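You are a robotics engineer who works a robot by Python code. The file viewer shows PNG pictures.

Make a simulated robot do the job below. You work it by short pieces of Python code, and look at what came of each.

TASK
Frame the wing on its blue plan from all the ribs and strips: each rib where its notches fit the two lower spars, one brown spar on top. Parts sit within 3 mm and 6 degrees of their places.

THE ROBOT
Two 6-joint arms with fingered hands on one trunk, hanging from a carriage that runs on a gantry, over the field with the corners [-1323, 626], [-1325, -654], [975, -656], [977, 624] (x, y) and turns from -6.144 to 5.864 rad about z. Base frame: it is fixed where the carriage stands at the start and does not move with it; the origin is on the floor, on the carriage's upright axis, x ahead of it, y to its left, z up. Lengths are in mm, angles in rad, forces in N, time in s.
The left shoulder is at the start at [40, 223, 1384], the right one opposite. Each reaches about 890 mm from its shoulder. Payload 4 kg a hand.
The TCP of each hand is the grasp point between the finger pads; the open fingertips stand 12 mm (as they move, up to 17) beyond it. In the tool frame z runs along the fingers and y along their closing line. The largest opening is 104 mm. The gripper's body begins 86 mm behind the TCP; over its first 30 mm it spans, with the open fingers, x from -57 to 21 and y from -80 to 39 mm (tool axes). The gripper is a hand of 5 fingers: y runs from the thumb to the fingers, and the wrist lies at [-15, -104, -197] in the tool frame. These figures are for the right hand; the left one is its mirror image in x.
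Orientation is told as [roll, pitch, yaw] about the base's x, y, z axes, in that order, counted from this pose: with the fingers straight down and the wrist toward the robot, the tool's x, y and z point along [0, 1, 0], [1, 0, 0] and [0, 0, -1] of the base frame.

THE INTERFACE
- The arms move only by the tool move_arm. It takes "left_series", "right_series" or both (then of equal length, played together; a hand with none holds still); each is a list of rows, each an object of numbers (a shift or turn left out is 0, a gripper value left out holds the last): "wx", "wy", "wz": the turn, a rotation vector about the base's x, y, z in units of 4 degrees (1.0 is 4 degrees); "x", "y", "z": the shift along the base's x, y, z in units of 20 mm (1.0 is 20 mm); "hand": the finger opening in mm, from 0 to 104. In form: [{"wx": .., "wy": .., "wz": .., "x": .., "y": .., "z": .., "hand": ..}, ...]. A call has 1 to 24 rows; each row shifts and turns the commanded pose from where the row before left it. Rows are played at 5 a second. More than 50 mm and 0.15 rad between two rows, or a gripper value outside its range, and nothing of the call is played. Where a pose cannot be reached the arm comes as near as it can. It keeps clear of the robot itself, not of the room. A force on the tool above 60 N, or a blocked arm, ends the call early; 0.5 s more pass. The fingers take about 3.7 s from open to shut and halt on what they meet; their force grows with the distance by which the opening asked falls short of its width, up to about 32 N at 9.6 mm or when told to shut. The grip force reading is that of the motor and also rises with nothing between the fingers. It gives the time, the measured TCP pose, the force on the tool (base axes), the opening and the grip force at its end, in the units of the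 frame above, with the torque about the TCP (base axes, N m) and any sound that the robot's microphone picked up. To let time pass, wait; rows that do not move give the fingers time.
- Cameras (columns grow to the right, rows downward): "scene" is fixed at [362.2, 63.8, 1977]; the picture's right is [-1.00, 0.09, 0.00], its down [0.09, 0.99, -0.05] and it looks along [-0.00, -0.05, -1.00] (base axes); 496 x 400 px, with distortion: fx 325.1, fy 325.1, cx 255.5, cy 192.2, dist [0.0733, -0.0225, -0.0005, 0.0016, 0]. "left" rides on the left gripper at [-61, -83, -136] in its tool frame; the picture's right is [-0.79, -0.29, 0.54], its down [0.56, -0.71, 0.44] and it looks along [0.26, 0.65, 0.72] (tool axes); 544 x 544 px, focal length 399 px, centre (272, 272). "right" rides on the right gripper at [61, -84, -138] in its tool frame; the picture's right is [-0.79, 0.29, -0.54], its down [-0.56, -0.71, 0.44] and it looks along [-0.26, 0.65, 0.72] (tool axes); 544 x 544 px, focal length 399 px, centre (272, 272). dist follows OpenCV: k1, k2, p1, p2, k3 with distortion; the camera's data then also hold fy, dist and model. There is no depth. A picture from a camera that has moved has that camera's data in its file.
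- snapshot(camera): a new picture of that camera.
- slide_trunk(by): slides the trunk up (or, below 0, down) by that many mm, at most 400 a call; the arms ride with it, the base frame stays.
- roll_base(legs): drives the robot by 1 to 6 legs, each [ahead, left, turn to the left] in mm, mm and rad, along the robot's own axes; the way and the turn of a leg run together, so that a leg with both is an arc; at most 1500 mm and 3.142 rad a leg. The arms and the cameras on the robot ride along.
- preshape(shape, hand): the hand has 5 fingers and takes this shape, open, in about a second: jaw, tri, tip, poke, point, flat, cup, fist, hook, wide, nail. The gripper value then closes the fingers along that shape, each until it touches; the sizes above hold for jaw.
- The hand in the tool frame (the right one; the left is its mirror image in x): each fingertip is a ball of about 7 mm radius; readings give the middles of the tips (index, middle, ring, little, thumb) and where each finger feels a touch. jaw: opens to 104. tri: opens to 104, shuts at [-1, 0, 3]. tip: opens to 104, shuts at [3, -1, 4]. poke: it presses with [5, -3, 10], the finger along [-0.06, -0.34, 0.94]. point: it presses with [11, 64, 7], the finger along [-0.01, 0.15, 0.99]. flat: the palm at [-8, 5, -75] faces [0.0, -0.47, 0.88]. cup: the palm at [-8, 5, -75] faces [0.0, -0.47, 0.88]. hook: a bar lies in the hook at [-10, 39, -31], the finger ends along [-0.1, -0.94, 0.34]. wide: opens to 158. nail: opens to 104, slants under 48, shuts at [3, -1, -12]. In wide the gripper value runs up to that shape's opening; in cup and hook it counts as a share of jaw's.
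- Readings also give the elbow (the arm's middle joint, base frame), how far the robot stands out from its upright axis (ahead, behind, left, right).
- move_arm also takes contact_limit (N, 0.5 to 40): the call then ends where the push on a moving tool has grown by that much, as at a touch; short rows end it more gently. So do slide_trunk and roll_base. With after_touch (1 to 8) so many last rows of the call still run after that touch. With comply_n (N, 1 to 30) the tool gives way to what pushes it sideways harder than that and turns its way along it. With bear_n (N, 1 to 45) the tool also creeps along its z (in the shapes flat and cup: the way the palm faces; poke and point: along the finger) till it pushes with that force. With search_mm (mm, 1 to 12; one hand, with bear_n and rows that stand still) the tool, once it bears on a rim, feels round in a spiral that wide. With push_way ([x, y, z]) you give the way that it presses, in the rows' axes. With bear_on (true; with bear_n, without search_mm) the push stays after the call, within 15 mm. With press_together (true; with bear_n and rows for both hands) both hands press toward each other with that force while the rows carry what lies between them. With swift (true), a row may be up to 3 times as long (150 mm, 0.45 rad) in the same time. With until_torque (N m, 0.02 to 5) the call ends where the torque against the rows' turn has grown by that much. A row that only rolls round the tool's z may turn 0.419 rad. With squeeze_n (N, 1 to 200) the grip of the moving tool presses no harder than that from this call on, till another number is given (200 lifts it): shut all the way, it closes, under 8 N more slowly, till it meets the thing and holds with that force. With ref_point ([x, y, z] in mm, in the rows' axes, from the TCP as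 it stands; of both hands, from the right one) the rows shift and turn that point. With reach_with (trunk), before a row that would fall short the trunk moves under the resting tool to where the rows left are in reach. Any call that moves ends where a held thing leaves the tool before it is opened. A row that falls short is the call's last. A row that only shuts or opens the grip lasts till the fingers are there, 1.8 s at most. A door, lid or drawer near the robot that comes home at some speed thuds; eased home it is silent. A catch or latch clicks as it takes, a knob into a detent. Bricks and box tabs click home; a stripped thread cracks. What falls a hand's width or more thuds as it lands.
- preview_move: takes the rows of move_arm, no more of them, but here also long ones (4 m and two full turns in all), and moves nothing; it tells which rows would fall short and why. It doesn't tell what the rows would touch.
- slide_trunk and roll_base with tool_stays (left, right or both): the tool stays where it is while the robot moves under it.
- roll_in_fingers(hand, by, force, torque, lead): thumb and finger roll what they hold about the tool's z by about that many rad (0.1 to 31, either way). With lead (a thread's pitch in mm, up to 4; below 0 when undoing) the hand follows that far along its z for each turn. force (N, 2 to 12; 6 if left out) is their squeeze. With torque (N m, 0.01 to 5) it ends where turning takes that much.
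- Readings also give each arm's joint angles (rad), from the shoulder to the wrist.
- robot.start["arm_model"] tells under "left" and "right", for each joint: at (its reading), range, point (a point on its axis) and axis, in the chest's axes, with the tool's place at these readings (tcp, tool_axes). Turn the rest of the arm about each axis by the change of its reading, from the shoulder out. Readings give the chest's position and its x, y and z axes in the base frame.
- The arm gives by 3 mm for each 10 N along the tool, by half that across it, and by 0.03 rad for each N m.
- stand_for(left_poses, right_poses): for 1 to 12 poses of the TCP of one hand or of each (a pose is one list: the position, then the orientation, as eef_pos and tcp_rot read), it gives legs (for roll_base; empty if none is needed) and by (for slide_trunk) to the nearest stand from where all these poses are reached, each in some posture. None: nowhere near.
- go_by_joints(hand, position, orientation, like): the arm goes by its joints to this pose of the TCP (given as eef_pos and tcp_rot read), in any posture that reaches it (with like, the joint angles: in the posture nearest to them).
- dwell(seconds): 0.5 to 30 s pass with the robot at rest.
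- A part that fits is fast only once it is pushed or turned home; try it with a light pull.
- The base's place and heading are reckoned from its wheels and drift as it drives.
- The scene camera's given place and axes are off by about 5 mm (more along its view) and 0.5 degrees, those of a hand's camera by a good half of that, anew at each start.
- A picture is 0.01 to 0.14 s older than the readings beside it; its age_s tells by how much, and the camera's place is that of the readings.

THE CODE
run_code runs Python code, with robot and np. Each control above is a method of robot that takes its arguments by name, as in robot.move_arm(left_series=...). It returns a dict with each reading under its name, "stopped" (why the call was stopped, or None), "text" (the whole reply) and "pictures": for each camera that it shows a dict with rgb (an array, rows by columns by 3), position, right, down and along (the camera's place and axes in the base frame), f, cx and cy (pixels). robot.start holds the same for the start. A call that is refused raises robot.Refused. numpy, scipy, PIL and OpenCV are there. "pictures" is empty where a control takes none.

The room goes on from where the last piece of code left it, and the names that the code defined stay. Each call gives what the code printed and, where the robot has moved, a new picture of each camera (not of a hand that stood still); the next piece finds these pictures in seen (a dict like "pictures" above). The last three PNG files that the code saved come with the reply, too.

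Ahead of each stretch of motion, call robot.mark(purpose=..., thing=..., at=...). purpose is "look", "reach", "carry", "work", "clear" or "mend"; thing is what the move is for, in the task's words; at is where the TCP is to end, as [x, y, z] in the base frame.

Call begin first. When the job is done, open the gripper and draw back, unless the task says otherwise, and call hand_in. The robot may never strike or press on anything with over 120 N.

Request:
begin()

```text
The code runs in /workdir/runs/start0.
clock: 0.0
left_eef_pos: [593.3, 424.8, 1059.7]
left_tcp_rot: [0.001, 0.001, 0.001]
left_contact_force: [-0.7, -0.1, 0.0]
left_torque: [0.01, 0.02, 0.02]
left_opening: 103.7
left_finger_force: 0.1
left_shape: jaw
left_fingertips: [[-11.6, 58.0, 3.0], [9.4, 59.9, 5.0], [30.9, 59.6, 0.4], [54.6, 55.2, -17.5], [0.9, -58.9, 2.2]]
left_joint angles: [0.466, 0.452, 0.0, 1.642, 0.449, -1.456, 0.031]
left_elbow: [208.7, 375.3, 1122.9]
right_eef_pos: [398.8, -334.1, 1058.5]
right_tcp_rot: [-0.001, -0.001, -0.001]
right_contact_force: [-0.8, -0.1, 0.6]
right_torque: [0.01, -0.03, 0.01]
right_opening: 103.4
right_finger_force: 0.1
right_shape: jaw
right_fingertips: [[10.8, 57.6, 2.4], [-9.2, 59.3, 4.1], [-30.6, 59.0, -0.4], [-54.7, 54.5, -17.7], [-0.4, -60.3, 3.0]]
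right_joint angles: [-0.145, 1.225, 0.0, 2.203, -2.318, 1.122, -2.478]
right_elbow: [49.8, -544.2, 1267.1]
trunk travel left (down, up): [-717.0, 83.0]
robot x, y, heading: [1.2, 2.0, 0.003]
stands out: [668.0, 94.0, 487.0, 626.0]
chest position: [0.1, -0.8, 1384.4]
chest axes: [[1.0, 0.0, 0.0], [0.0, 1.0, 0.0], [0.0, 0.0, 1.0]]
at 0 s; pictures: scene, right, left
```

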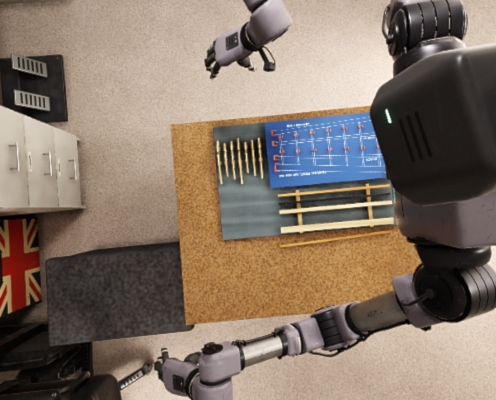

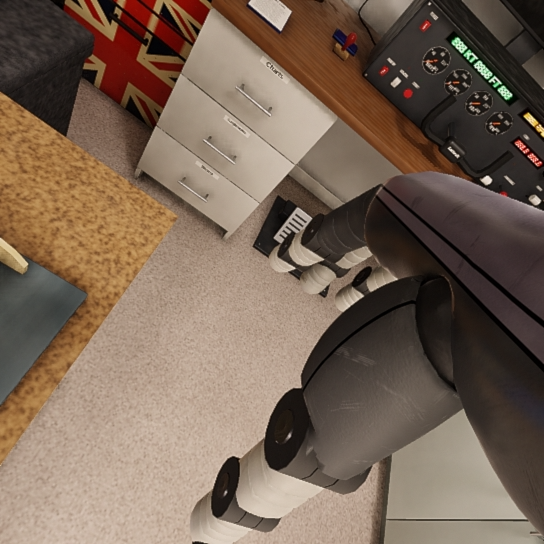

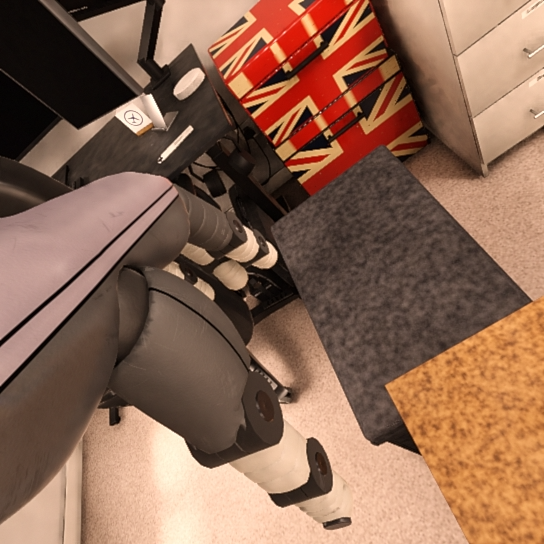

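```python
import numpy as np, cv2
from PIL import Image
print(robot.start.keys())
print(robot.start['text'])
print(robot.start['arm_model'])
p=robot.start['pictures']['scene']
print({k:v for k,v in p.items() if k!='rgb'})
im=p['rgb']
c=im[100:270,190:420]
Image.fromarray(c).resize((c.shape[1]*6,c.shape[0]*6),Image.BICUBIC).save('s.png')
```

```text
dict_keys(['stopped', 'text', 'clock', 'left_eef_pos', 'left_tcp_rot', 'left_contact_force', 'left_torque', 'left_opening', 'left_finger_force', 'left_shape', 'left_fingertips', 'left_joint angles', 'left_elbow', 'right_eef_pos', 'right_tcp_rot', 'right_contact_force', 'right_torque', 'right_opening', 'right_finger_force', 'right_shape', 'right_fingertips', 'right_joint angles', 'right_elbow', 'trunk travel left (down, up)', 'robot x, y, heading', 'stands out', 'chest position', 'chest axes', 'pictures', 'arm_model'])
clock: 0.0
left_eef_pos: [593.3, 424.8, 1059.7]
left_tcp_rot: [0.001, 0.001, 0.001]
left_contact_force: [-0.7, -0.1, 0.0]
left_torque: [0.01, 0.02, 0.02]
left_opening: 103.7
left_finger_force: 0.1
left_shape: jaw
left_fingertips: [[-11.6, 58.0, 3.0], [9.4, 59.9, 5.0], [30.9, 59.6, 0.4], [54.6, 55.2, -17.5], [0.9, -58.9, 2.2]]
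left_joint angles: [0.466, 0.452, 0.0, 1.642, 0.449, -1.456, 0.031]
left_elbow: [208.7, 375.3, 1122.9]
right_eef_pos: [398.8, -334.1, 1058.5]
right_tcp_rot: [-0.001, -0.001, -0.001]
right_contact_force: [-0.8, -0.1, 0.6]
right_torque: [0.01, -0.03, 0.01]
right_opening: 103.4
right_finger_force: 0.1
right_shape: jaw
right_fingertips: [[10.8, 57.6, 2.4], [-9.2, 59.3, 4.1], [-30.6, 59.0, -0.4], [-54.7, 54.5, -17.7], [-0.4, -60.3, 3.0]]
right_joint angles: [-0.145, 1.225, 0.0, 2.203, -2.318, 1.122, -2.478]
right_elbow: [49.8, -544.2, 1267.1]
trunk travel left (down, up): [-717.0, 83.0]
robot x, y, heading: [1.2, 2.0, 0.003]
stands out: [668.0, 94.0, 487.0, 626.0]
chest position: [0.1, -0.8, 1384.4]
chest axes: [[1.0, 0.0, 0.0], [0.0, 1.0, 0.0], [0.0, 0.0, 1.0]]
{'left': {'at': [0.46583, 0.45291, 0.0, 1.64218, 0.4482, -1.45508, 0.03142], 'range': [[-1.15192, 2.96706], [-0.40143, 2.56563], [0.0, 0.0], [0.03491, 2.51327], [-2.86234, 2.86234], [-2.00713, 2.00713], [-3.00197, 3.00197]], 'point': [[40.0, 152.4, 0.0], [40.0, 223.0, 0.0], [81.7, 268.2, -82.9], [206.0, 373.6, -262.8], [305.4, 383.7, -236.2], [488.1, 439.7, -128.9], [521.2, 439.7, -172.8]], 'axis': [[0.0, -1.0, 0.0], [0.8934, 0.0, 0.4492], [0.0, 0.0, 0.0], [0.1965, -0.8992, -0.3909], [-0.8624, 0.0312, -0.5053], [-0.025, -0.9995, -0.0189], [-0.6018, -0.0001, 0.7986]], 'slides': [False, False, False, False, False, False, False], 'tcp': [592.5, 424.7, -326.1], 'tool_axes': [[0.0, 1.0, 0.0001], [1.0, 0.0, 0.0], [0.0, 0.0001, -1.0]]}, 'right': {'at': [-0.14556, 1.22487, 0.0, 2.20191, -2.31745, 1.12225, -2.47784], 'range': [[-1.15192, 2.96706], [-0.40143, 2.56563], [0.0, 0.0], [0.03491, 2.51327], [-2.86234, 2.86234], [-2.00713, 2.00713], [-3.00197, 3.00197]], 'point': [[40.0, -152.3, 0.0], [40.0, -223.0, 0.0], [34.9, -320.1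, -34.6], [53.0, -546.7, -119.8], [151.3, -514.8, -122.6], [294.4, -349.0, -128.8], [327.5, -349.0, -172.8]], 'axis': [[0.0, -1.0, 0.0], [-0.9894, 0.0, 0.145], [0.0, 0.0, 0.0], [0.1364, -0.3391, 0.9308], [0.8278, 0.5551, 0.0809], [-0.492, 0.7878, -0.3706], [0.6018, 0.0001, -0.7987]], 'slides': [False, False, False, False, False, False, False], 'tcp': [398.8, -333.9, -326.1], 'tool_axes': [[0.0, 1.0, 0.0002], [1.0, 0.0, -0.0001], [-0.0001, 0.0002, -1.0]]}}
{'position': array([ 362.2,   63.8, 1977. ]), 'right': array([-0.9955,  0.0945,  0.    ]), 'down': array([ 0.0944,  0.9943, -0.0494]), 'along': array([-0.0047, -0.0492, -0.9988]), 'f': 325.1, 'cx': 255.5, 'cy': 192.2, 'fy': 325.1, 'dist': array([ 0.0733, -0.0225, -0.0005,  0.0016,  0.    ]), 'model': 'radial', 'age_s': 0.103}
at 0 s; pictures: s.png
```

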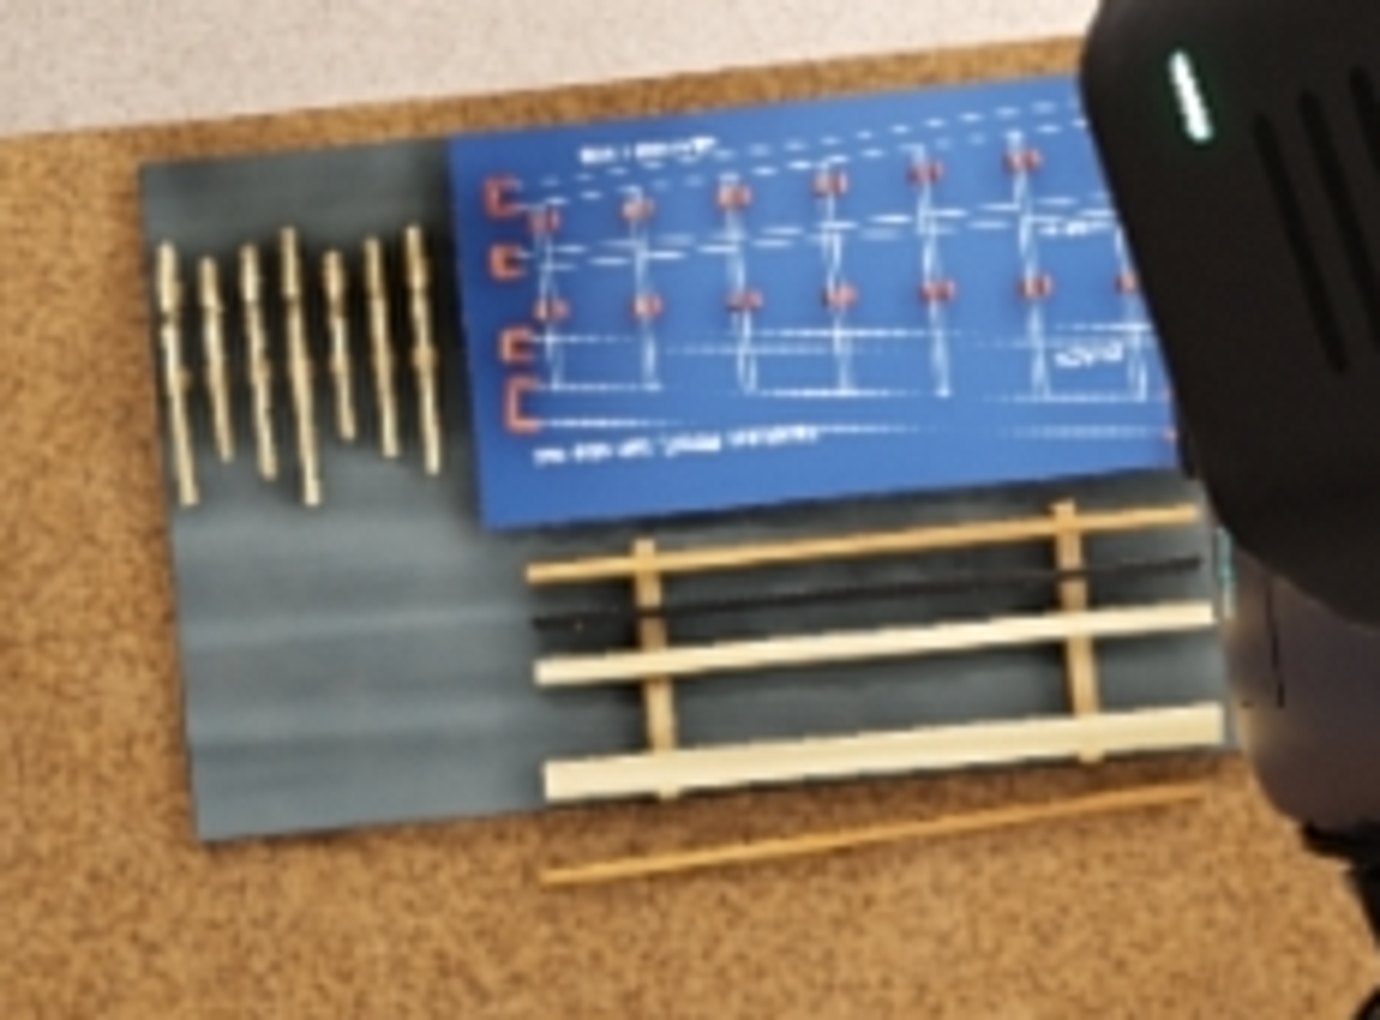

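```python
from scipy.spatial.transform import Rotation as Rot
np.set_printoptions(precision=2,suppress=True,linewidth=160)
def camR(p): return np.array([p['right'],p['down'],p['along']],float).T
def ray(p,u,v):
    fy=p.get('fy',p['f'])
    if 'dist' in p and p['dist'] is not None:
        K=np.array([[p['f'],0,p['cx']],[0,fy,p['cy']],[0,0,1.]])
        q=cv2.undistortPoints(np.array([[[u,v]]],float),K,np.array(p['dist'],float))[0,0]
    else: q=np.array([(u-p['cx'])/p['f'],(v-p['cy'])/fy])
    d=camR(p)@np.array([q[0],q[1],1.]); return np.array(p['position'],float),d/np.linalg.norm(d)
def onz(p,u,v,z):
    o,d=ray(p,u,v); return o+d*(z-o[2])/d[2]
def proj(p,P):
    P=np.atleast_2d(np.array(P,float)); q=(P-np.array(p['position']))@np.linalg.inv(camR(p)).T
    x=q[:,0]/q[:,2]; y=q[:,1]/q[:,2]
    if 'dist' in p and p['dist'] is not None:
        k1,k2,p1,p2,k3=p['dist']; r2=x*x+y*y; s=1+k1*r2+k2*r2**2+k3*r2**3
        x,y=x*s+2*p1*x*y+p2*(r2+2*x*x), y*s+p1*(r2+2*y*y)+2*p2*x*y
    return np.stack([p['f']*x+p['cx'],p.get('fy',p['f'])*y+p['cy']],1)
def tri(obs):
    A=np.zeros((3,3));b=np.zeros(3);R=[]
    for p,u,v in obs:
        o,d=ray(p,u,v);M=np.eye(3)-np.outer(d,d);A+=M;b+=M@o;R.append((M,o))
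    X=np.linalg.solve(A,b);return X,[round(float(np.linalg.norm(M@(X-o))),2) for M,o in R]
def crop(p,x0,y0,x1,y1,s,name):
    im=p['rgb'] if isinstance(p,dict) else p
    c=np.clip(im[y0:y1,x0:x1],0,255).astype(np.uint8)
    Image.fromarray(c).resize((int(c.shape[1]*s),int(c.shape[0]*s)),Image.BICUBIC).save(name)
def avg(cam,n=6):
    ps=[robot.snapshot(camera=cam)['pictures'][cam] for i in range(n)]
    q=dict(ps[-1]); q['rgb']=np.mean([x['rgb'].astype(np.float32) for x in ps],0); return q
P0=robot.start['pictures']
print(tri([(P0['scene'],171,124),(P0['right'],177,216)]))
print(tri([(P0['scene'],213,127),(P0['right'],86,293)]))
print(tri([(P0['scene'],185,324),(P0['left'],386,385)]))
S0=avg('scene',10)
crop(S0,190,100,420,270,6,'s.png')
print(robot.snapshot(camera='scene')['text'])
```

```text
(array([ 635.16, -266.19,  822.14]), [2.23, 2.23])
(array([ 487.42, -240.41,  828.94]), [2.87, 2.87])
(array([636.79, 429.33, 847.87]), [1.74, 1.74])
taken
at 0 s; pictures: s.png
```

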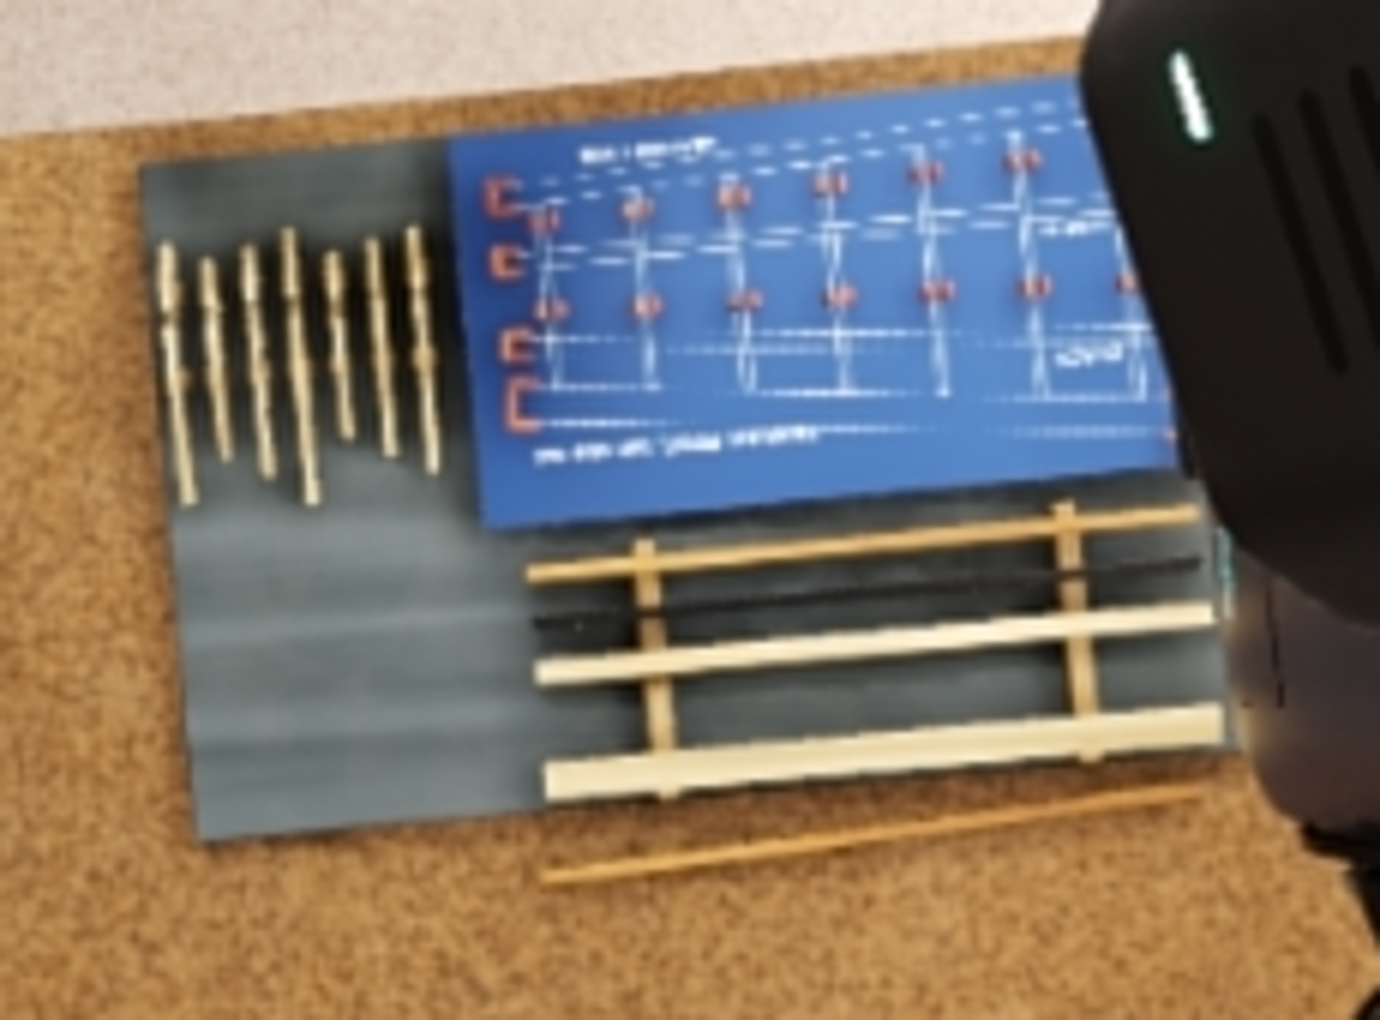

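```python
def ortho(p,x0,x1,y0,y1,z,s,name=None,grid=50):
    # picture: x to the right, y upward
    xs=np.arange(x0,x1,1/s); ys=np.arange(y1,y0,-1/s)
    X,Y=np.meshgrid(xs,ys); P=np.stack([X.ravel(),Y.ravel(),np.full(X.size,float(z))],1)
    uv=proj(p,P).astype(np.float32)
    dep=(P-np.array(p['position']))@np.array(p['along']); uv[dep<10]=-50
    im=cv2.remap(np.array(p['rgb'],np.float32),uv[:,0].reshape(X.shape),uv[:,1].reshape(X.shape),cv2.INTER_CUBIC)
    im=np.ascontiguousarray(np.clip(im,0,255).astype(np.uint8))
    if grid:
        for x in np.arange(np.ceil(x0/grid)*grid,x1,grid):
            c=int(round((x-x0)*s)); cv2.line(im,(c,0),(c,8),(0,255,0),1); cv2.putText(im,str(int(x)),(c+2,20),0,0.4,(0,255,0),1)
            for y in np.arange(np.ceil(y0/grid)*grid,y1,grid):
                cv2.circle(im,(c,int(round((y1-y)*s))),1,(0,255,0),-1)
        for y in np.arange(np.ceil(y0/grid)*grid,y1,grid):
            r=int(round((y1-y)*s)); cv2.line(im,(0,r),(8,r),(0,255,0),1); cv2.putText(im,str(int(y)),(10,r+4),0,0.4,(0,255,0),1)
    if name: Image.fromarray(im).save(name)
    return im
ortho(S0,-200,550,-300,260,838,1.8,'o.png')
AM=robot.start['arm_model']
R0=np.array([[0,1,0],[1,0,0],[0,0,-1.]]).T
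def Rrpy(r): return Rot.from_euler('xyz',r).as_matrix()@R0
def rpyR(R): return Rot.from_matrix(R@R0.T).as_euler('xyz')
def rv(a,t):
    a=np.array(a,float);a=a/np.linalg.norm(a);K=np.array([[0,-a[2],a[1]],[a[2],0,-a[0]],[-a[1],a[0],0]])
    return np.eye(3)+np.sin(t)*K+(1-np.cos(t))*K@K
JI=[0,1,3,4,5,6]
def fk(h,q,full=False):
    m=AM[h];R=np.eye(3);t=np.zeros(3);pts=[];axs=[]
    for i in JI:
        p=np.array(m['point'][i]);a=np.array(m['axis'][i])
        pts.append(R@p+t);axs.append(R@a)
        Ri=rv(a,q[i]-m['at'][i]); t=R@(p-Ri@p)+t; R=R@Ri
    T=R@np.array(m['tcp'])+t; RR=R@np.array(m['tool_axes']).T
    return (T,RR,np.array(pts),np.array(axs)) if full else (T,RR)
def ik(h,P,R,q0,it=60):
    q=np.array(q0,float);rg=np.array(AM[h]['range'])
    for k in range(it):
        T,RR,pts,axs=fk(h,q,True)
        e=np.r_[(P-T)/300,Rot.from_matrix(R@RR.T).as_rotvec()]
        if np.linalg.norm(e)<1e-4:break
        J=np.vstack([np.cross(axs,T-pts).T/300,axs.T])
        dq=np.linalg.solve(J.T@J+1e-3*np.eye(6),J.T@e); dq*=min(1,0.4/np.abs(dq).max())
        q[JI]+=dq;q=np.clip(q,rg[:,0],rg[:,1])
    T,RR,pts,axs=fk(h,q,True)
    J=np.vstack([np.cross(axs,T-pts).T/300,axs.T])
    marg=np.minimum(q-rg[:,0],rg[:,1]-q)[JI].min()
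    return q,np.linalg.norm(e),marg,np.linalg.svd(J)[1][-1],pts[2]
for h in['left','right']:
    print(fk(h,robot.start[h+'_joint angles'],True))
    print(fk(h,[0,0,0,np.pi/2,0,0,0],True))
```

```text
(array([ 592.45,  424.08, -326.37]), array([[ 0.,  1., -0.],
       [ 1., -0., -0.],
       [-0., -0., -1.]]), array([[  40.  ,  152.4 ,    0.  ],
       [  40.  ,  223.  ,    0.  ],
       [ 206.11,  373.32, -262.89],
       [ 305.51,  383.41, -236.3 ],
       [ 488.25,  439.44, -129.09],
       [ 521.31,  439.35, -173.02]]), array([[ 0.  , -1.  ,  0.  ],
       [ 0.89,  0.  ,  0.45],
       [ 0.2 , -0.9 , -0.39],
       [-0.86,  0.03, -0.51],
       [-0.03, -1.  , -0.02],
       [-0.6 ,  0.  ,  0.8 ]]))
(array([ 599.47,  270.56, -409.72]), array([[-0. ,  0.6,  0.8],
       [ 1. , -0. ,  0. ],
       [ 0. ,  0.8, -0.6]]), array([[  40.  ,  152.4 ,    0.  ],
       [  40.  ,  223.  ,    0.  ],
       [  70.27,  223.04, -344.07],
       [ 169.12,  222.99, -374.39],
       [ 379.15,  285.56, -374.41],
       [ 434.13,  285.56, -374.4 ]]), array([[ 0., -1.,  0.],
       [ 1.,  0.,  0.],
       [-0., -1.,  0.],
       [-1.,  0.,  0.],
       [ 0., -1.,  0.],
       [-1., -0.,  0.]]))
(array([ 398.95, -333.63, -325.71]), array([[-0.,  1.,  0.],
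       [ 1.,  0., -0.],
       [-0.,  0., -1.]]), array([[  40.  , -152.3 ,    0.  ],
       [  40.  , -223.  ,    0.  ],
       [  53.07, -546.72, -119.75],
       [ 151.34, -514.71, -122.46],
       [ 294.29, -348.77, -128.55],
       [ 327.45, -348.75, -172.51]]), array([[ 0.  , -1.  ,  0.  ],
       [-0.99,  0.  ,  0.14],
       [ 0.14, -0.34,  0.93],
       [ 0.83,  0.56,  0.08],
       [-0.49,  0.79, -0.37],
       [ 0.6 ,  0.  , -0.8 ]]))
(array([ 599.52, -270.43, -409.52]), array([[-0. ,  0.6,  0.8],
       [ 1. ,  0. ,  0. ],
       [-0. ,  0.8, -0.6]]), array([[  40.  , -152.3 ,    0.  ],
       [  40.  , -223.  ,    0.  ],
       [  70.25, -223.02, -344.08],
       [ 169.11, -223.  , -374.33],
       [ 379.11, -285.5 , -374.28],
       [ 434.17, -285.52, -374.24]]), array([[ 0., -1.,  0.],
       [-1.,  0., -0.],
       [-0., -1., -0.],
       [ 1.,  0.,  0.],
       [ 0., -1., -0.],
       [ 1.,  0.,  0.]]))
at 0 s; pictures: o.png
```

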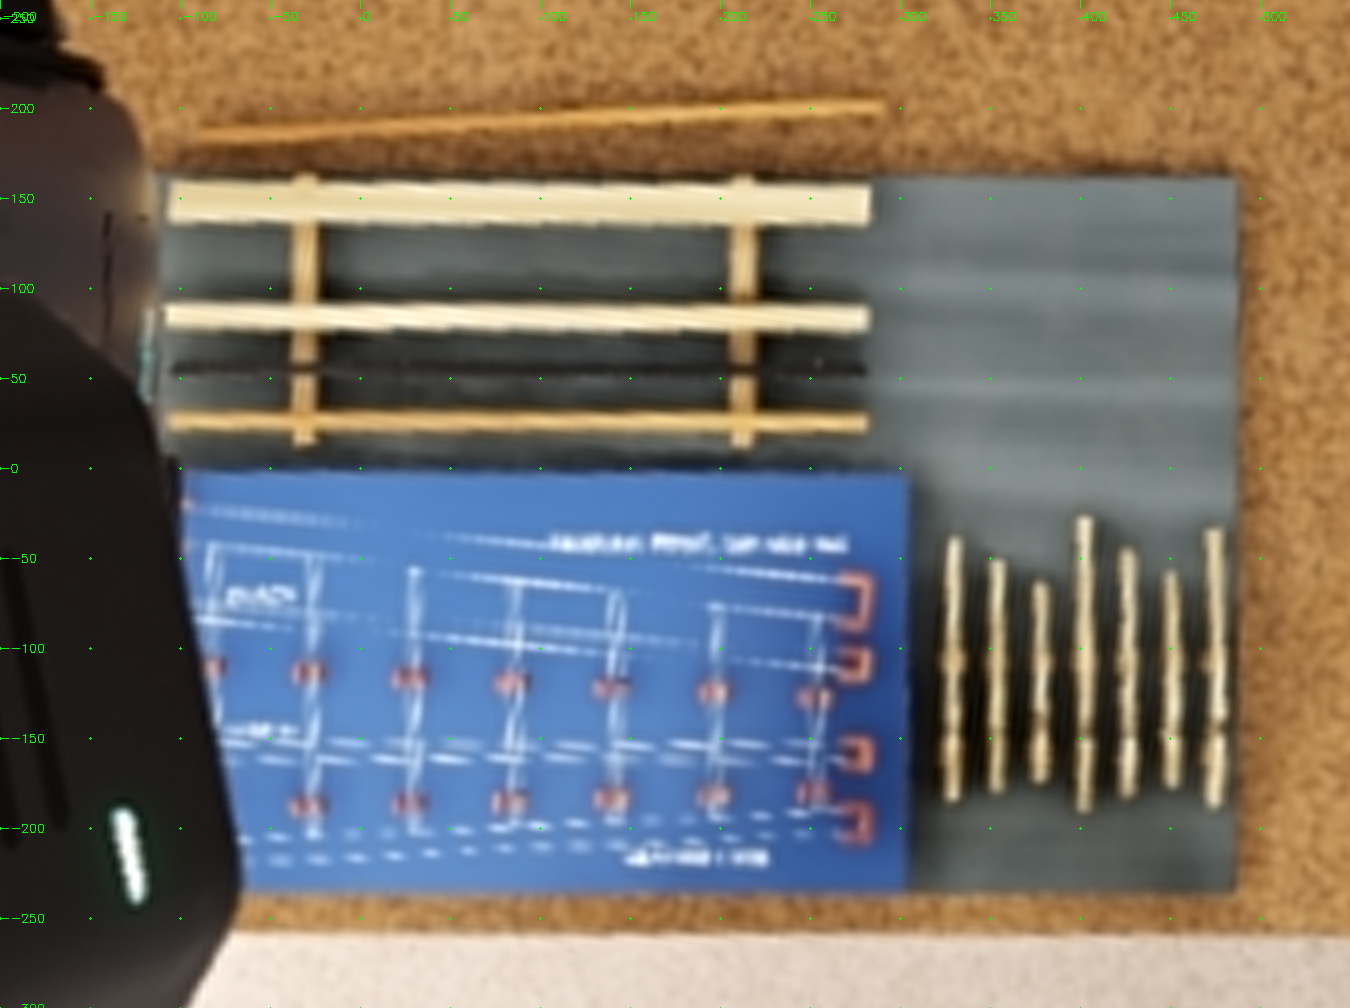

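```python
import time,itertools
def Rz(a): return rv([0,0,1],a)
def ikw(h,P,R,st,q0=None):
    x,y,th,z=st; M=Rz(th).T
    if q0 is None: q0=[0.3,0.5,0,1.6,0.0,-1.0,0]
    return ik(h,M@(np.array(P,float)-[x,y,z]),M@R,q0,40)
strip_p=[([88,y,z],np.pi/2) for y,z in[(-205,850),(-205,950),(195,840),(195,930)]]
ribL=[([x,-130,z],0) for x,z in[(-85,860),(-85,950),(475,860),(475,950)]]
def score(h,ps,st):
    w=9;sv=9
    for P,a in ps:
        q,e,m,s,el=ikw(h,P,Rrpy([0,0,a]),st)
        if e>2e-3: return -1,0
        w=min(w,m);sv=min(sv,s)
    return w,sv
t=time.time();res=[]
for th in [30,45,60,75,90]:
  for x in [-300,-200,-100,0,100,200]:
    for y in [-620,-540,-460]:
      for z in [1300,1384]:
        st=(x,y,np.radians(th),z)
        a=score('left',ribL,st)
        if a[0]<0: continue
        b=score('left',strip_p,st);c=score('right',strip_p,st)
        res.append((th,x,y,z)+a+b+c)
print(time.time()-t)
res=np.array(res)
for r in res[np.argsort(-np.minimum(res[:,5],res[:,7]))][:12]:print(r)
print()
for r in res[np.argsort(-np.minimum(res[:,5],res[:,9]))][:12]:print(r)
```

```text
1.7709929943084717
Traceback (most recent call last):
  File "code4", line 29, in <module>
    for r in res[np.argsort(-np.minimum(res[:,5],res[:,7]))][:12]:print(r)
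                                        ~~~^^^^^
IndexError: too many indices for array: array is 1-dimensional, but 2 were indexed
at 0 s; pictures: none, as the robot has not moved
```

```python
for st in [(0,-560,np.radians(60),1300),(100,-600,np.radians(75),1300),(-100,-600,np.radians(45),1300)]:
    print(st)
    for P,a in ribL+strip_p:
        print(P,a,ikw('left',P,Rrpy([0,0,a]),st))
```

```text
(0, -560, np.float64(1.0471975511965976), 1300)
[-85, -130, 860] 0 (array([-0.37,  0.73,  0.  ,  2.27,  1.05, -1.21, -0.63]), np.float64(3.559592230368143e-07), np.float64(0.24445033691371876), np.float64(0.2161923175807195), array([ -24.12,  452.72, -249.83]))
[-85, -130, 950] 0 (array([-0.56,  1.44,  0.  ,  2.45,  1.18, -0.68, -0.21]), np.float64(0.003003560285520986), np.float64(0.05837197305402908), np.float64(1.1846915917602755e-14), array([ 42.24, 564.18, -53.76]))
[475, -130, 860] 0 (array([ 0.84, -0.4 ,  0.  ,  0.57, -0.03, -0.97, -0.65]), np.float64(0.6533649233446858), np.float64(0.0), np.float64(0.1560922570922232), array([ 296.5 ,   88.6 , -188.27]))
[475, -130, 950] 0 (array([ 0.78, -0.4 ,  0.  ,  0.96, -0.12, -1.32, -0.64]), np.float64(0.8385720611497566), np.float64(0.0), np.float64(0.3080927814907961), array([ 284.01,   88.6 , -204.2 ]))
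[88, -205, 850] 1.5707963267948966 (array([-0.37, -0.4 ,  0.  ,  2.05, -1.3 , -0.67,  0.05]), np.float64(1.2914662544087836), np.float64(0.0), np.float64(0.22494967985266684), array([ -45.59,   88.6 , -306.45]))
[88, -205, 950] 1.5707963267948966 (array([-0.68, -0.4 ,  0.  ,  2.51, -2.86,  1.34,  2.83]), np.float64(0.8590131311458573), np.float64(0.0), np.float64(0.1426086621882702), array([-134.73,   88.6 , -265.91]))
[88, 195, 840] 1.5707963267948966 (array([ 0.73, -0.03,  0.  ,  0.78, -0.41, -0.97,  0.68]), np.float64(6.697462439974336e-06), np.float64(0.36932289369705196), np.float64(0.2615234093223387), array([ 290.81,  212.  , -237.22]))
[88, 195, 930] 1.5707963267948966 (array([ 0.75, -0.04,  0.  ,  1.05, -0.36, -1.24,  0.56]), np.float64(3.831360199918893e-05), np.float64(0.3631736827815655), np.float64(0.3577082393552656), array([ 295.53,  209.88, -232.02]))
(100, -600, np.float64(1.3089969389957472), 1300)
[-85, -130, 860] 0 (array([ 0.02,  0.55,  0.  ,  1.96,  1.15, -1.58, -0.99]), np.float64(6.654755080893468e-06), np.float64(0.4225378597186169), np.float64(0.328530918436908), array([  75.47,  402.58, -292.9 ]))
[-85, -130, 950] 0 (array([ 0.08,  0.73,  0.  ,  2.13,  1.34, -1.61, -0.76]), np.float64(1.1371378079540243e-05), np.float64(0.37873847250136805), np.float64(0.24699262277795236), array([  90.75,  453.37, -252.3 ]))
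[475, -130, 860] 0 (array([ 0.64, -0.4 ,  0.  ,  0.88, -0.09, -1.25, -0.91]), np.float64(0.9744980053570155), np.float64(0.0), np.float64(0.2783346553368779), array([ 254.43,   88.6 , -235.06]))
[475, -130, 950] 0 (array([ 0.63, -0.4 ,  0.  ,  1.2 , -0.21, -1.56, -0.9 ]), np.float64(1.2047181381986065), np.float64(0.0), np.float64(0.3901864824380783), array([ 251.33,   88.6 , -237.86]))
[88, -205, 850] 1.5707963267948966 (array([-0.25, -0.4 ,  0.  ,  2.1 , -0.82, -0.99, -0.21]), np.float64(0.8550376451916035), np.float64(0.0), np.float64(0.3335499201539075), array([  -9.97,   88.6 , -314.23]))
[88, -205, 950] 1.5707963267948966 (array([-0.25, -0.38,  0.  ,  2.51, -2.86,  1.66,  3.  ]), np.float64(0.8181337601032933), np.float64(0.0), np.float64(0.14823873702980792), array([ -10.32,   94.94, -316.81]))
[88, 195, 840] 1.5707963267948966 (array([ 0.93, -0.12,  0.  ,  0.43, -0.35, -0.77,  0.5 ]), np.float64(0.06174534915381687), np.float64(0.28542749481984553), np.float64(0.12268700603327751), array([ 332.  ,  183.22, -180.14]))
[88, 195, 930] 1.5707963267948966 (array([ 1.02, -0.12,  0.  ,  0.52, -0.34, -0.95,  0.46]), np.float64(1.3869602917110626e-05), np.float64(0.27661696264239916), np.float64(0.15578889077389999), array([ 347.1 ,  180.21, -152.19]))
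(-100, -600, np.float64(0.7853981633974483), 1300)
[-85, -130, 860] 0 (array([-0.45,  0.84,  0.  ,  2.25,  0.95, -1.  , -0.36]), np.float64(1.1441914337559341e-05), np.float64(0.2620933647805419), np.float64(0.19992511632524748), array([ -32.25,  479.87, -219.31]))
[-85, -130, 950] 0 (array([-0.7 ,  1.63,  0.  ,  2.44,  1.04, -0.41,  0.12]), np.float64(0.22711058046853932), np.float64(0.07394027234325495), np.float64(0.05430821831715321), array([ 76.85, 566.41,  -3.25]))
[475, -130, 860] 0 (array([ 1.2 , -0.37,  0.  ,  0.03,  0.13, -0.67, -0.48]), np.float64(0.23163829841249678), np.float64(5.551115123125783e-17), np.float64(0.06499420978881928), array([349.93,  98.96, -88.62]))
[475, -130, 950] 0 (array([ 1.33, -0.39,  0.  ,  0.03,  0.18, -0.79, -0.47]), np.float64(0.12981998582011312), np.float64(5.551115123125783e-17), np.float64(0.06632226652671219), array([356.26,  91.76, -45.35]))
[88, -205, 850] 1.5707963267948966 (array([-0.14, -0.4 ,  0.  ,  1.85, -1.13, -1.11,  0.67]), np.float64(0.5720702131870179), np.float64(0.0), np.float64(0.36884155660880824), array([  26.84,   88.6 , -317.91]))
[88, -205, 950] 1.5707963267948966 (array([ 0.  , -0.4 ,  0.  ,  2.06, -1.47, -1.12,  0.35]), np.float64(1.120453842033713), np.float64(0.0), np.float64(0.357302698240216), array([  71.25,   88.6 , -316.64]))
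[88, 195, 840] 1.5707963267948966 (array([ 0.86,  0.14,  0.  ,  0.5 , -0.4 , -0.89,  0.88]), np.float64(5.512553735097242e-06), np.float64(0.4655837750116484), np.float64(0.1477002757401609), array([ 317.9 ,  270.93, -199.43]))
[88, 195, 930] 1.5707963267948966 (array([ 0.83,  0.15,  0.  ,  0.86, -0.32, -1.2 ,  0.74]), np.float64(4.890263902335127e-05), np.float64(0.5544123826710646), np.float64(0.28037076902722663), array([ 311.2 ,  275.48, -207.36]))
at 0 s; pictures: none, as the robot has not moved
```

```python
ribR=[(P,np.pi) for P,a in ribL]
t=time.time();res=[]
for h,ribs,ths,xs in [('left',ribL,[60,75,90,105,120],[300,400,500,600,700]),('right',ribR,[60,75,90,105,120],[-400,-300,-200,-100,0,100])]:
  res=[]
  for th in ths:
   for x in xs:
    for y in [-630,-560,-490,-420]:
      for z in [1320,1384]:
        st=(x,y,np.radians(th),z)
        a=score(h,ribs,st)
        if a[0]<0: continue
        b=score('left',strip_p,st);c=score('right',strip_p,st)
        res.append((th,x,y,z)+a+b+c)
  res=np.array(res);print(h,len(res),time.time()-t)
  if len(res):
    k=np.minimum(np.minimum(res[:,4],res[:,5]*1.5),np.maximum(np.minimum(res[:,6],res[:,7]*1.5),np.minimum(res[:,8],res[:,9]*1.5)))
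    for r in res[np.argsort(-k)][:12]:print(r)
```

```text
left 2 1.5527024269104004
[  75.    400.   -630.   1320.      0.05    0.14   -1.      0.     -1.      0.  ]
[  75.    400.   -630.   1384.      0.08    0.11   -1.      0.     -1.      0.  ]
right 2 3.825822353363037
[ 105.      0.   -630.   1320.      0.02    0.14   -1.      0.     -1.      0.  ]
[ 105.      0.   -630.   1384.      0.06    0.14   -1.      0.     -1.      0.  ]
at 0 s; pictures: none, as the robot has not moved
```

```python
t=time.time()
for dz in [-480,-380]:
 for yaw in [-90,-45,0,45]:
  print('dz',dz,'yaw',yaw,' cols y=700..-100')
  for x in range(800,150,-75):
    s=''
    for y in range(700,-101,-50):
        q,e,m,sv,el=ik('left',np.array([x,y,dz]),Rrpy([0,0,np.radians(yaw)]),[0.3,0.5,0,1.6,0.0,-1.0,0],30)
        s+=(' %d'%min(9,int(10*min(m,sv*2))) if e<2e-3 else ' .')
    print('%4d'%x,s)
print(time.time()-t)
```

```text
dz -480 yaw -90  cols y=700..-100
 800  . . . . . . . . . . . . . . . . .
 725  . . . . . . . . . . . . . . . . .
 650  . . . . . . . . . . . . . . . . .
 575  . . . . . . . 1 3 3 3 3 2 1 0 0 .
 500  . . . . . 2 2 2 2 2 2 2 2 1 0 . .
 425  . . . 2 2 2 2 2 2 1 1 1 1 0 . . .
 350  . . 2 3 4 4 4 4 3 2 1 0 0 . . . .
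 275  . 2 3 3 3 3 3 4 3 2 2 0 0 . . . .
 200  . 2 2 0 . . . 0 2 1 1 1 . . . . .
dz -480 yaw -45  cols y=700..-100
 800  . . . . . . . . . . . . . . . . .
 725  . . . . . . . . . . . . . . . . .
 650  . . . . . . . 3 4 5 4 3 2 1 0 . .
 575  . . . . 2 4 5 6 6 5 4 2 1 0 . . .
 500  . . . 3 5 6 7 6 6 5 4 2 1 . . . .
 425  . 0 3 4 5 6 6 6 5 5 4 2 0 . . . .
 350  . 3 3 3 3 3 4 4 3 3 3 1 . . . . .
 275  . . . . . . 0 2 2 1 1 1 . . . . .
 200  2 . . . . . . . 1 0 0 0 . . . . .
dz -480 yaw 0  cols y=700..-100
 800  . . . . . . . . . . . . . . . . .
 725  . . . . . . . . 2 3 2 2 1 . . . .
 650  . . . . 3 5 6 5 4 3 2 1 0 . . . .
 575  . . 3 5 6 7 7 6 4 3 2 1 . . . . .
 500  . 3 5 6 7 8 7 6 4 3 1 0 . . . . .
 425  3 4 4 5 6 6 5 5 4 3 1 . . . . . .
 350  3 1 1 1 2 3 4 3 3 2 0 . . . . . .
 275  0 . . . . . 2 2 1 1 . . . . . . .
 200  . . . . . . . 0 1 0 . . . . . . .
dz -480 yaw 45  cols y=700..-100
 800  . . . . . . . . . . . . . . . . .
 725  . . . . . . . . . . . . . . . . .
 650  . . . 1 4 5 5 4 3 2 1 0 0 . . . .
 575  . 3 5 6 7 6 5 4 3 1 0 0 . . . . .
 500  4 6 7 8 8 6 5 4 2 1 0 . . . . . .
 425  5 6 6 7 7 6 6 4 2 0 . . . . . . .
 350  3 3 3 4 5 4 4 4 2 . . . . . . . .
 275  . . . . 2 3 3 2 1 . . . . . . . .
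 200  . . . . . 0 2 2 1 . . . . . . . .
dz -380 yaw -90  cols y=700..-100
 800  . . . . . . . . . . . . . . . . .
 725  . . . . . . . . . . . . . . . . .
 650  . . . . . . . . . 0 2 2 2 2 0 . .
 575  . . . . . . 1 0 0 0 0 1 1 1 0 . .
 500  . . . . 0 0 0 0 0 0 . . . 0 . . .
 425  . . 0 1 1 2 2 2 1 0 . . . . . . .
 350  . 0 2 3 3 2 3 3 3 2 . . . . . . .
 275  0 2 . . . . . . 0 0 0 . . . . . .
 200  1 . . . . . . . . . . . . . . . .
dz -380 yaw -45  cols y=700..-100
 800  . . . . . . . . . . . . . . . . .
 725  . . . . . . . . . 1 2 3 2 1 . . .
 650  . . . . . 2 4 5 5 5 4 3 1 0 0 . .
 575  . . . 2 4 5 5 4 4 4 3 2 1 0 . . .
 500  . . 3 4 5 5 6 5 4 3 2 2 0 . . . .
 425  . 3 3 3 2 2 3 3 3 2 2 1 . . . . .
 350  2 1 . . . . . . 1 0 0 0 . . . . .
 275  . . . . . . . . . . . . . . . . .
 200  . . . . . . . . . . . . . . . . .
dz -380 yaw 0  cols y=700..-100
 800  . . . . . . . . . . . . . . . . .
 725  . . . . . 2 4 5 4 3 2 1 1 0 . . .
 650  . . . 4 5 7 6 5 4 3 2 1 0 . . . .
 575  . 3 5 6 7 7 6 5 4 3 1 0 . . . . .
 500  3 4 4 5 5 6 5 5 4 3 1 . . . . . .
 425  2 . . . . 2 3 2 2 2 0 . . . . . .
 350  . . . . . . . 0 0 0 . . . . . . .
 275  . . . . . . . . . . . . . . . . .
 200  . . . . . . . . . . . . . . . . .
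dz -380 yaw 45  cols y=700..-100
 800  . . . . . . . . . . . . . . . . .
 725  . . . . . 2 3 4 3 2 1 1 0 . . . .
 650  . . 3 5 6 6 5 4 3 2 1 0 . . . . .
 575  3 5 6 6 6 5 5 4 2 1 0 . . . . . .
 500  5 5 6 6 5 4 4 4 2 0 . . . . . . .
 425  2 1 2 3 4 4 3 3 2 . . . . . . . .
 350  . . . . . 2 1 1 1 . . . . . . . .
 275  . . . . . . 0 0 0 . . . . . . . .
 200  . . . . . . . . . . . . . . . . .
4.918851137161255
at 0 s; pictures: none, as the robot has not moved
```

```python
print(onz(P0['right'],388,460,0),onz(P0['right'],384,543,0),onz(P0['right'],225,238,0),onz(P0['right'],136,175,0))
from scipy.optimize import minimize
def cost(v,h,ps):
    st=(v[0]*100,v[1]*100,v[2]*0.2,v[3]*100); c=0
    for P,R in ps:
        q,e,m,s,el=ikw(h,P,R,st)
        c+=np.exp(-8*min(m,s*2))+ (20*e+1 if e>2e-3 else 0)
    return c+max(0,-6.3-v[1])*5+max(0,v[3]-14.4)*5
def rep(h,ps,st):
    print(h,np.array(st[:2]),np.degrees(st[2]),st[3])
    for P,R in ps:
        q,e,m,s,el=ikw(h,P,R,st);print('  ',P,q,round(e,4),round(m,2),round(s,2))
SP=[([88,y,z],Rrpy([0,0,np.pi/2])) for y,z in[(-205,850),(-205,910),(195,840),(195,900)]]
RP=[([x,-130,z],Rrpy([0,0,0])) for x,z in[(-85,860),(-85,910),(200,910),(475,860),(475,910)]]
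for ps,v0 in[(SP,[5.5,-4.2,9.5,13.2]),(RP,[4,-6.3,6.5,13.6])]:
    v0=np.array(v0);r=minimize(cost,v0,args=('left',ps),method='Nelder-Mead',options=dict(maxfev=200,initial_simplex=np.vstack([v0,v0+0.4*np.eye(4)])))
    v=r.x;rep('left',ps,(v[0]*100,v[1]*100,v[2]*0.2,v[3]*100))
```

```text
[  936.91 -1443.08     0.  ] [  659.48 -1462.31     0.  ] [1397.18 -459.11    0.  ] [1397.28  -49.7     0.  ]
left [ 509.97 -347.93] 107.28890067434 1424.7190814714004
   [88, -205, 850] [-0.69  0.52  0.    1.99  0.51 -0.62 -0.15] 0.0 0.47 0.34
   [88, -205, 910] [-0.8   0.7   0.    2.17  0.4  -0.63  0.14] 0.0 0.35 0.25
   [88, 195, 840] [ 0.61  0.01  0.    0.71  0.29 -0.72 -0.46] 0.0001 0.41 0.2
   [88, 195, 900] [ 0.53  0.01  0.    1.03  0.23 -0.95 -0.38] 0.0 0.41 0.34
left [ 422.83 -606.78] 67.84454043143474 1384.448483899108
   [-85, -130, 860] [-0.05  1.06  0.    0.84  1.83 -1.44 -2.02] 0.0001 0.57 0.12
   [-85, -130, 910] [-0.3   1.25  0.    1.06  2.1  -1.32 -1.94] 0.0 0.68 0.14
   [200, -130, 910] [-0.25  0.91  0.    1.91  1.42 -1.16 -1.05] 0.0001 0.61 0.26
   [475, -130, 860] [ 0.15 -0.12  0.    1.65  0.47 -1.53 -1.13] 0.0 0.28 0.46
   [475, -130, 910] [ 0.17 -0.13  0.    1.79  0.46 -1.67 -1.06] 0.0 0.27 0.42
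at 0 s; pictures: none, as the robot has not moved
```

```python
SP=[([88,y,z],Rrpy([0,0,np.pi/2])) for y,z in[(-205,850),(-205,895),(195,840),(195,890)]]
RP=[([x,-135,z],Rrpy([0,0,0])) for x,z in[(-85,855),(-85,895),(200,895),(475,855),(475,895)]]
for v0 in [[4.5,-5.7,6.8,13.8],[5,-5.5,7.5,14.2]]:
    v0=np.array(v0);r=minimize(cost,v0,args=('left',SP+RP),method='Nelder-Mead',options=dict(maxfev=200,initial_simplex=np.vstack([v0,v0+0.3*np.eye(4)])))
    v=r.x;rep('left',SP+RP,(v[0]*100,v[1]*100,v[2]*0.2,v[3]*100))
print(robot.stand_for(left_poses=[list(P)+list(rpyR(R)) for P,R in SP+RP])['text'])
```

```text
left [ 423.98 -543.19] 73.40480563069661 1396.1751289296121
   [88, -205, 850] [-0.86  0.58  0.    1.99 -0.18 -0.59  0.96] 0.0 0.29 0.24
   [88, -205, 895] [-1.    0.79  0.    2.12 -0.26 -0.65  1.24] 0.0 0.15 0.14
   [88, 195, 840] [ 0.72  0.38  0.    0.45  0.39 -0.58 -0.13] 0.0001 0.41 0.08
   [88, 195, 890] [ 0.57  0.42  0.    0.84  0.34 -0.82  0.02] 0.0 0.81 0.23
   [-85, -135, 855] [-0.23  1.06  0.    1.09  1.87 -1.33 -1.97] 0.0 0.68 0.18
   [-85, -135, 895] [-0.4   1.23  0.    1.23  2.07 -1.23 -1.93] 0.0 0.75 0.16
   [200, -135, 895] [-0.3   0.72  0.    1.99  1.25 -1.27 -1.09] 0.0 0.52 0.3
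   [475, -135, 855] [ 0.02 -0.31  0.    1.71  0.31 -1.55 -1.28] 0.0 0.09 0.44
   [475, -135, 895] [ 0.03 -0.35  0.    1.82  0.27 -1.66 -1.25] 0.0 0.05 0.4
left [ 465.8 -484.9] 78.06730989698171 1438.143987356553
   [88, -205, 850] [-0.88  0.54  0.    1.83 -0.21 -0.38  0.91] 0.0 0.27 0.18
   [88, -205, 895] [-1.01  0.7   0.    1.96 -0.34 -0.44  1.19] 0.0 0.14 0.13
   [88, 195, 840] [ 0.64  0.36  0.    0.47  0.49 -0.52 -0.26] 0.0001 0.44 0.08
   [88, 195, 890] [ 0.47  0.4   0.    0.89  0.4  -0.76 -0.06] 0.0 0.8 0.25
   [-85, -135, 855] [-0.02  0.92  0.    0.81  1.66 -1.46 -2.18] 0.0001 0.55 0.13
   [-85, -135, 895] [-0.22  1.06  0.    1.05  1.85 -1.38 -2.06] 0.0001 0.62 0.17
   [200, -135, 895] [-0.38  0.68  0.    1.94  1.24 -1.25 -1.26] 0.0 0.57 0.32
   [475, -135, 855] [-0.13 -0.33  0.    1.73  0.31 -1.49 -1.43] 0.0001 0.07 0.44
   [475, -135, 895] [-0.13 -0.37  0.    1.85  0.27 -1.61 -1.41] 0.0001 0.03 0.39
legs: None
by: None
at 0 s; pictures: scene
```

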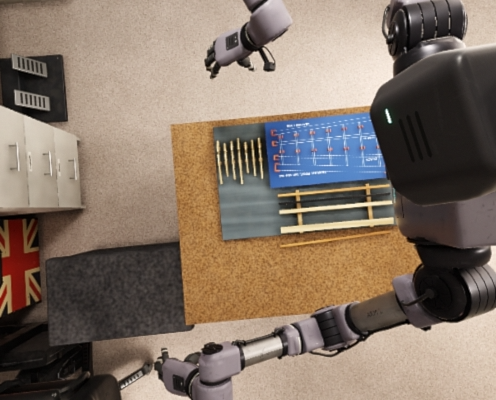

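```python
stA=(490,-440,np.radians(100),1384)
rep('left',SP,stA)
ST=dict(robot.start)
def upd(r):
    for k,v in r.items():
        if k not in('pictures',): ST[k]=v
    return r
def arc_leg(x,y,th):
    x0,y0,t0=ST['robot x, y, heading']; d=Rz(t0).T[:2,:2]@np.array([x-x0,y-y0]); t=th-t0
    M=np.array([[np.sin(t),-(1-np.cos(t))],[1-np.cos(t),np.sin(t)]])/t if abs(t)>1e-4 else np.eye(2)
    a=np.linalg.solve(M,d); return [float(a[0]),float(a[1]),float(t)]
leg=arc_leg(*stA[:3]);print(leg)
end=Rz(stA[2])@np.array(ST['left_eef_pos'])+[490,-440,0]
robot.mark(purpose='reach',thing='lower brown spar',at=[float(v) for v in end])
r=upd(robot.roll_base(legs=[leg]));print(r['text'])
```

```text
left [ 490 -440] 100.0 1384
   [88, -205, 850] [-0.61  0.49  0.    2.08  0.35 -0.77  0.09] 0.0 0.43 0.35
   [88, -205, 895] [-0.67  0.62  0.    2.21  0.33 -0.82  0.25] 0.0001 0.3 0.25
   [88, 195, 840] [ 0.93  0.05  0.    0.23  0.31 -0.55 -0.42] 0.0015 0.2 0.0
   [88, 195, 890] [ 0.73  0.06  0.    0.77  0.21 -0.87 -0.28] 0.0 0.46 0.23
[-28.904707003260413, -749.8267324935574, 1.7423292519943296]
clock: 4.7
left_eef_pos: [-41.5, 73.7, 1058.0]
left_tcp_rot: [0.001, 0.0, 1.748]
left_contact_force: [0.3, 0.5, -0.1]
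left_torque: [0.01, 0.0, 0.07]
left_opening: 103.8
left_finger_force: 0.1
left_shape: jaw
left_fingertips: [[-11.6, 58.0, 3.0], [9.4, 59.9, 5.0], [30.9, 59.6, 0.4], [54.6, 55.2, -17.5], [0.9, -58.9, 2.2]]
left_joint angles: [0.466, 0.454, 0.0, 1.642, 0.449, -1.456, 0.031]
left_elbow: [77.2, -296.9, 1120.1]
right_eef_pos: [738.4, 16.7, 1059.8]
right_tcp_rot: [0.001, -0.001, 1.747]
right_contact_force: [0.6, 0.1, -0.7]
right_torque: [-0.01, -0.01, 0.03]
right_opening: 103.4
right_finger_force: 0.0
right_shape: jaw
right_fingertips: [[10.8, 57.6, 2.4], [-9.2, 59.3, 4.1], [-30.6, 59.0, -0.4], [-54.7, 54.5, -17.7], [-0.4, -60.3, 3.0]]
right_joint angles: [-0.145, 1.225, 0.0, 2.203, -2.318, 1.122, -2.478]
right_elbow: [1006.9, -287.1, 1264.3]
trunk travel left (down, up): [-717.0, 83.0]
robot x, y, heading: [479.3, -434.8, 1.752]
stands out: [669.0, 94.0, 487.0, 626.0]
chest position: [480.0, -435.4, 1383.1]
chest axes: [[-0.1756, 0.9845, 0.0001], [-0.9845, -0.1756, 0.0001], [0.0002, -0.0001, 1.0]]
cut short: leg 1
at 5 s; pictures: scene, right, left
```

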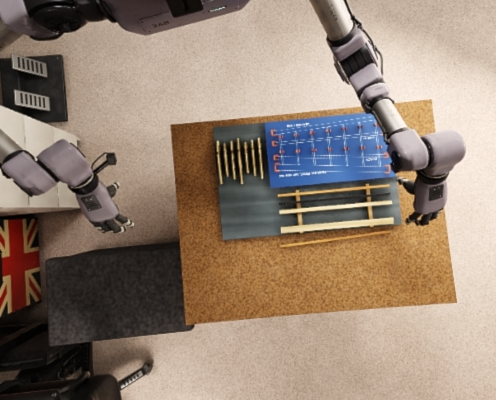

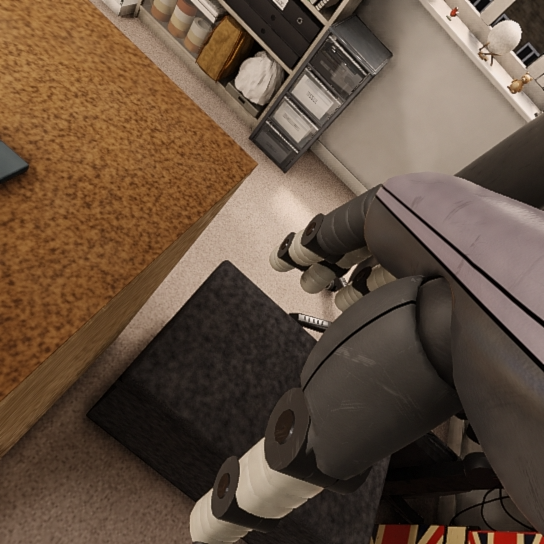

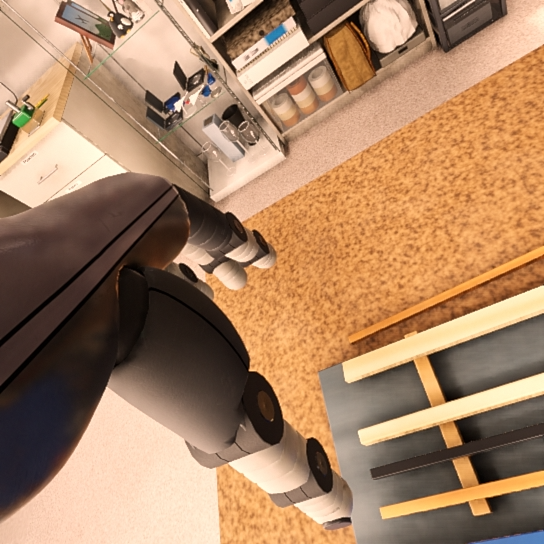

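```python
V={}
def keep(name,cam,n=5):
    p=avg(cam,n); p['cam']=cam
    if cam!='scene':
        p['T']=np.array(ST[cam+'_eef_pos'],float);p['R']=Rrpy(ST[cam+'_tcp_rot']);p['tips']=np.array(ST[cam+'_fingertips'])
    V[name]=p;return p
keep('L1','left');keep('R1','right');keep('S1','scene')
crop(V['L1'],300,230,544,544,4,'a.png')
print({k:v for k,v in V['L1'].items() if k!='rgb'})
ortho(V['S1'],-200,550,-300,260,838,1.8,'o.png')
```

```text
{'position': array([  32.3,    4.5, 1193.9]), 'right': array([ 0.83, -0.15, -0.54]), 'down': array([-0.43, -0.79, -0.44]), 'along': array([-0.37,  0.59, -0.72]), 'f': 398.7, 'cx': 272.0, 'cy': 272.0, 'age_s': 0.045, 'cam': 'left', 'T': array([ -41.5,   73.7, 1058. ]), 'R': array([[-0.98, -0.18, -0.  ],
       [-0.18,  0.98, -0.  ],
       [ 0.  ,  0.  , -1.  ]]), 'tips': array([[-11.6,  58. ,   3. ],
       [  9.4,  59.9,   5. ],
       [ 30.9,  59.6,   0.4],
       [ 54.6,  55.2, -17.5],
       [  0.9, -58.9,   2.2]])}
at 5 s; pictures: a.png, o.png
```

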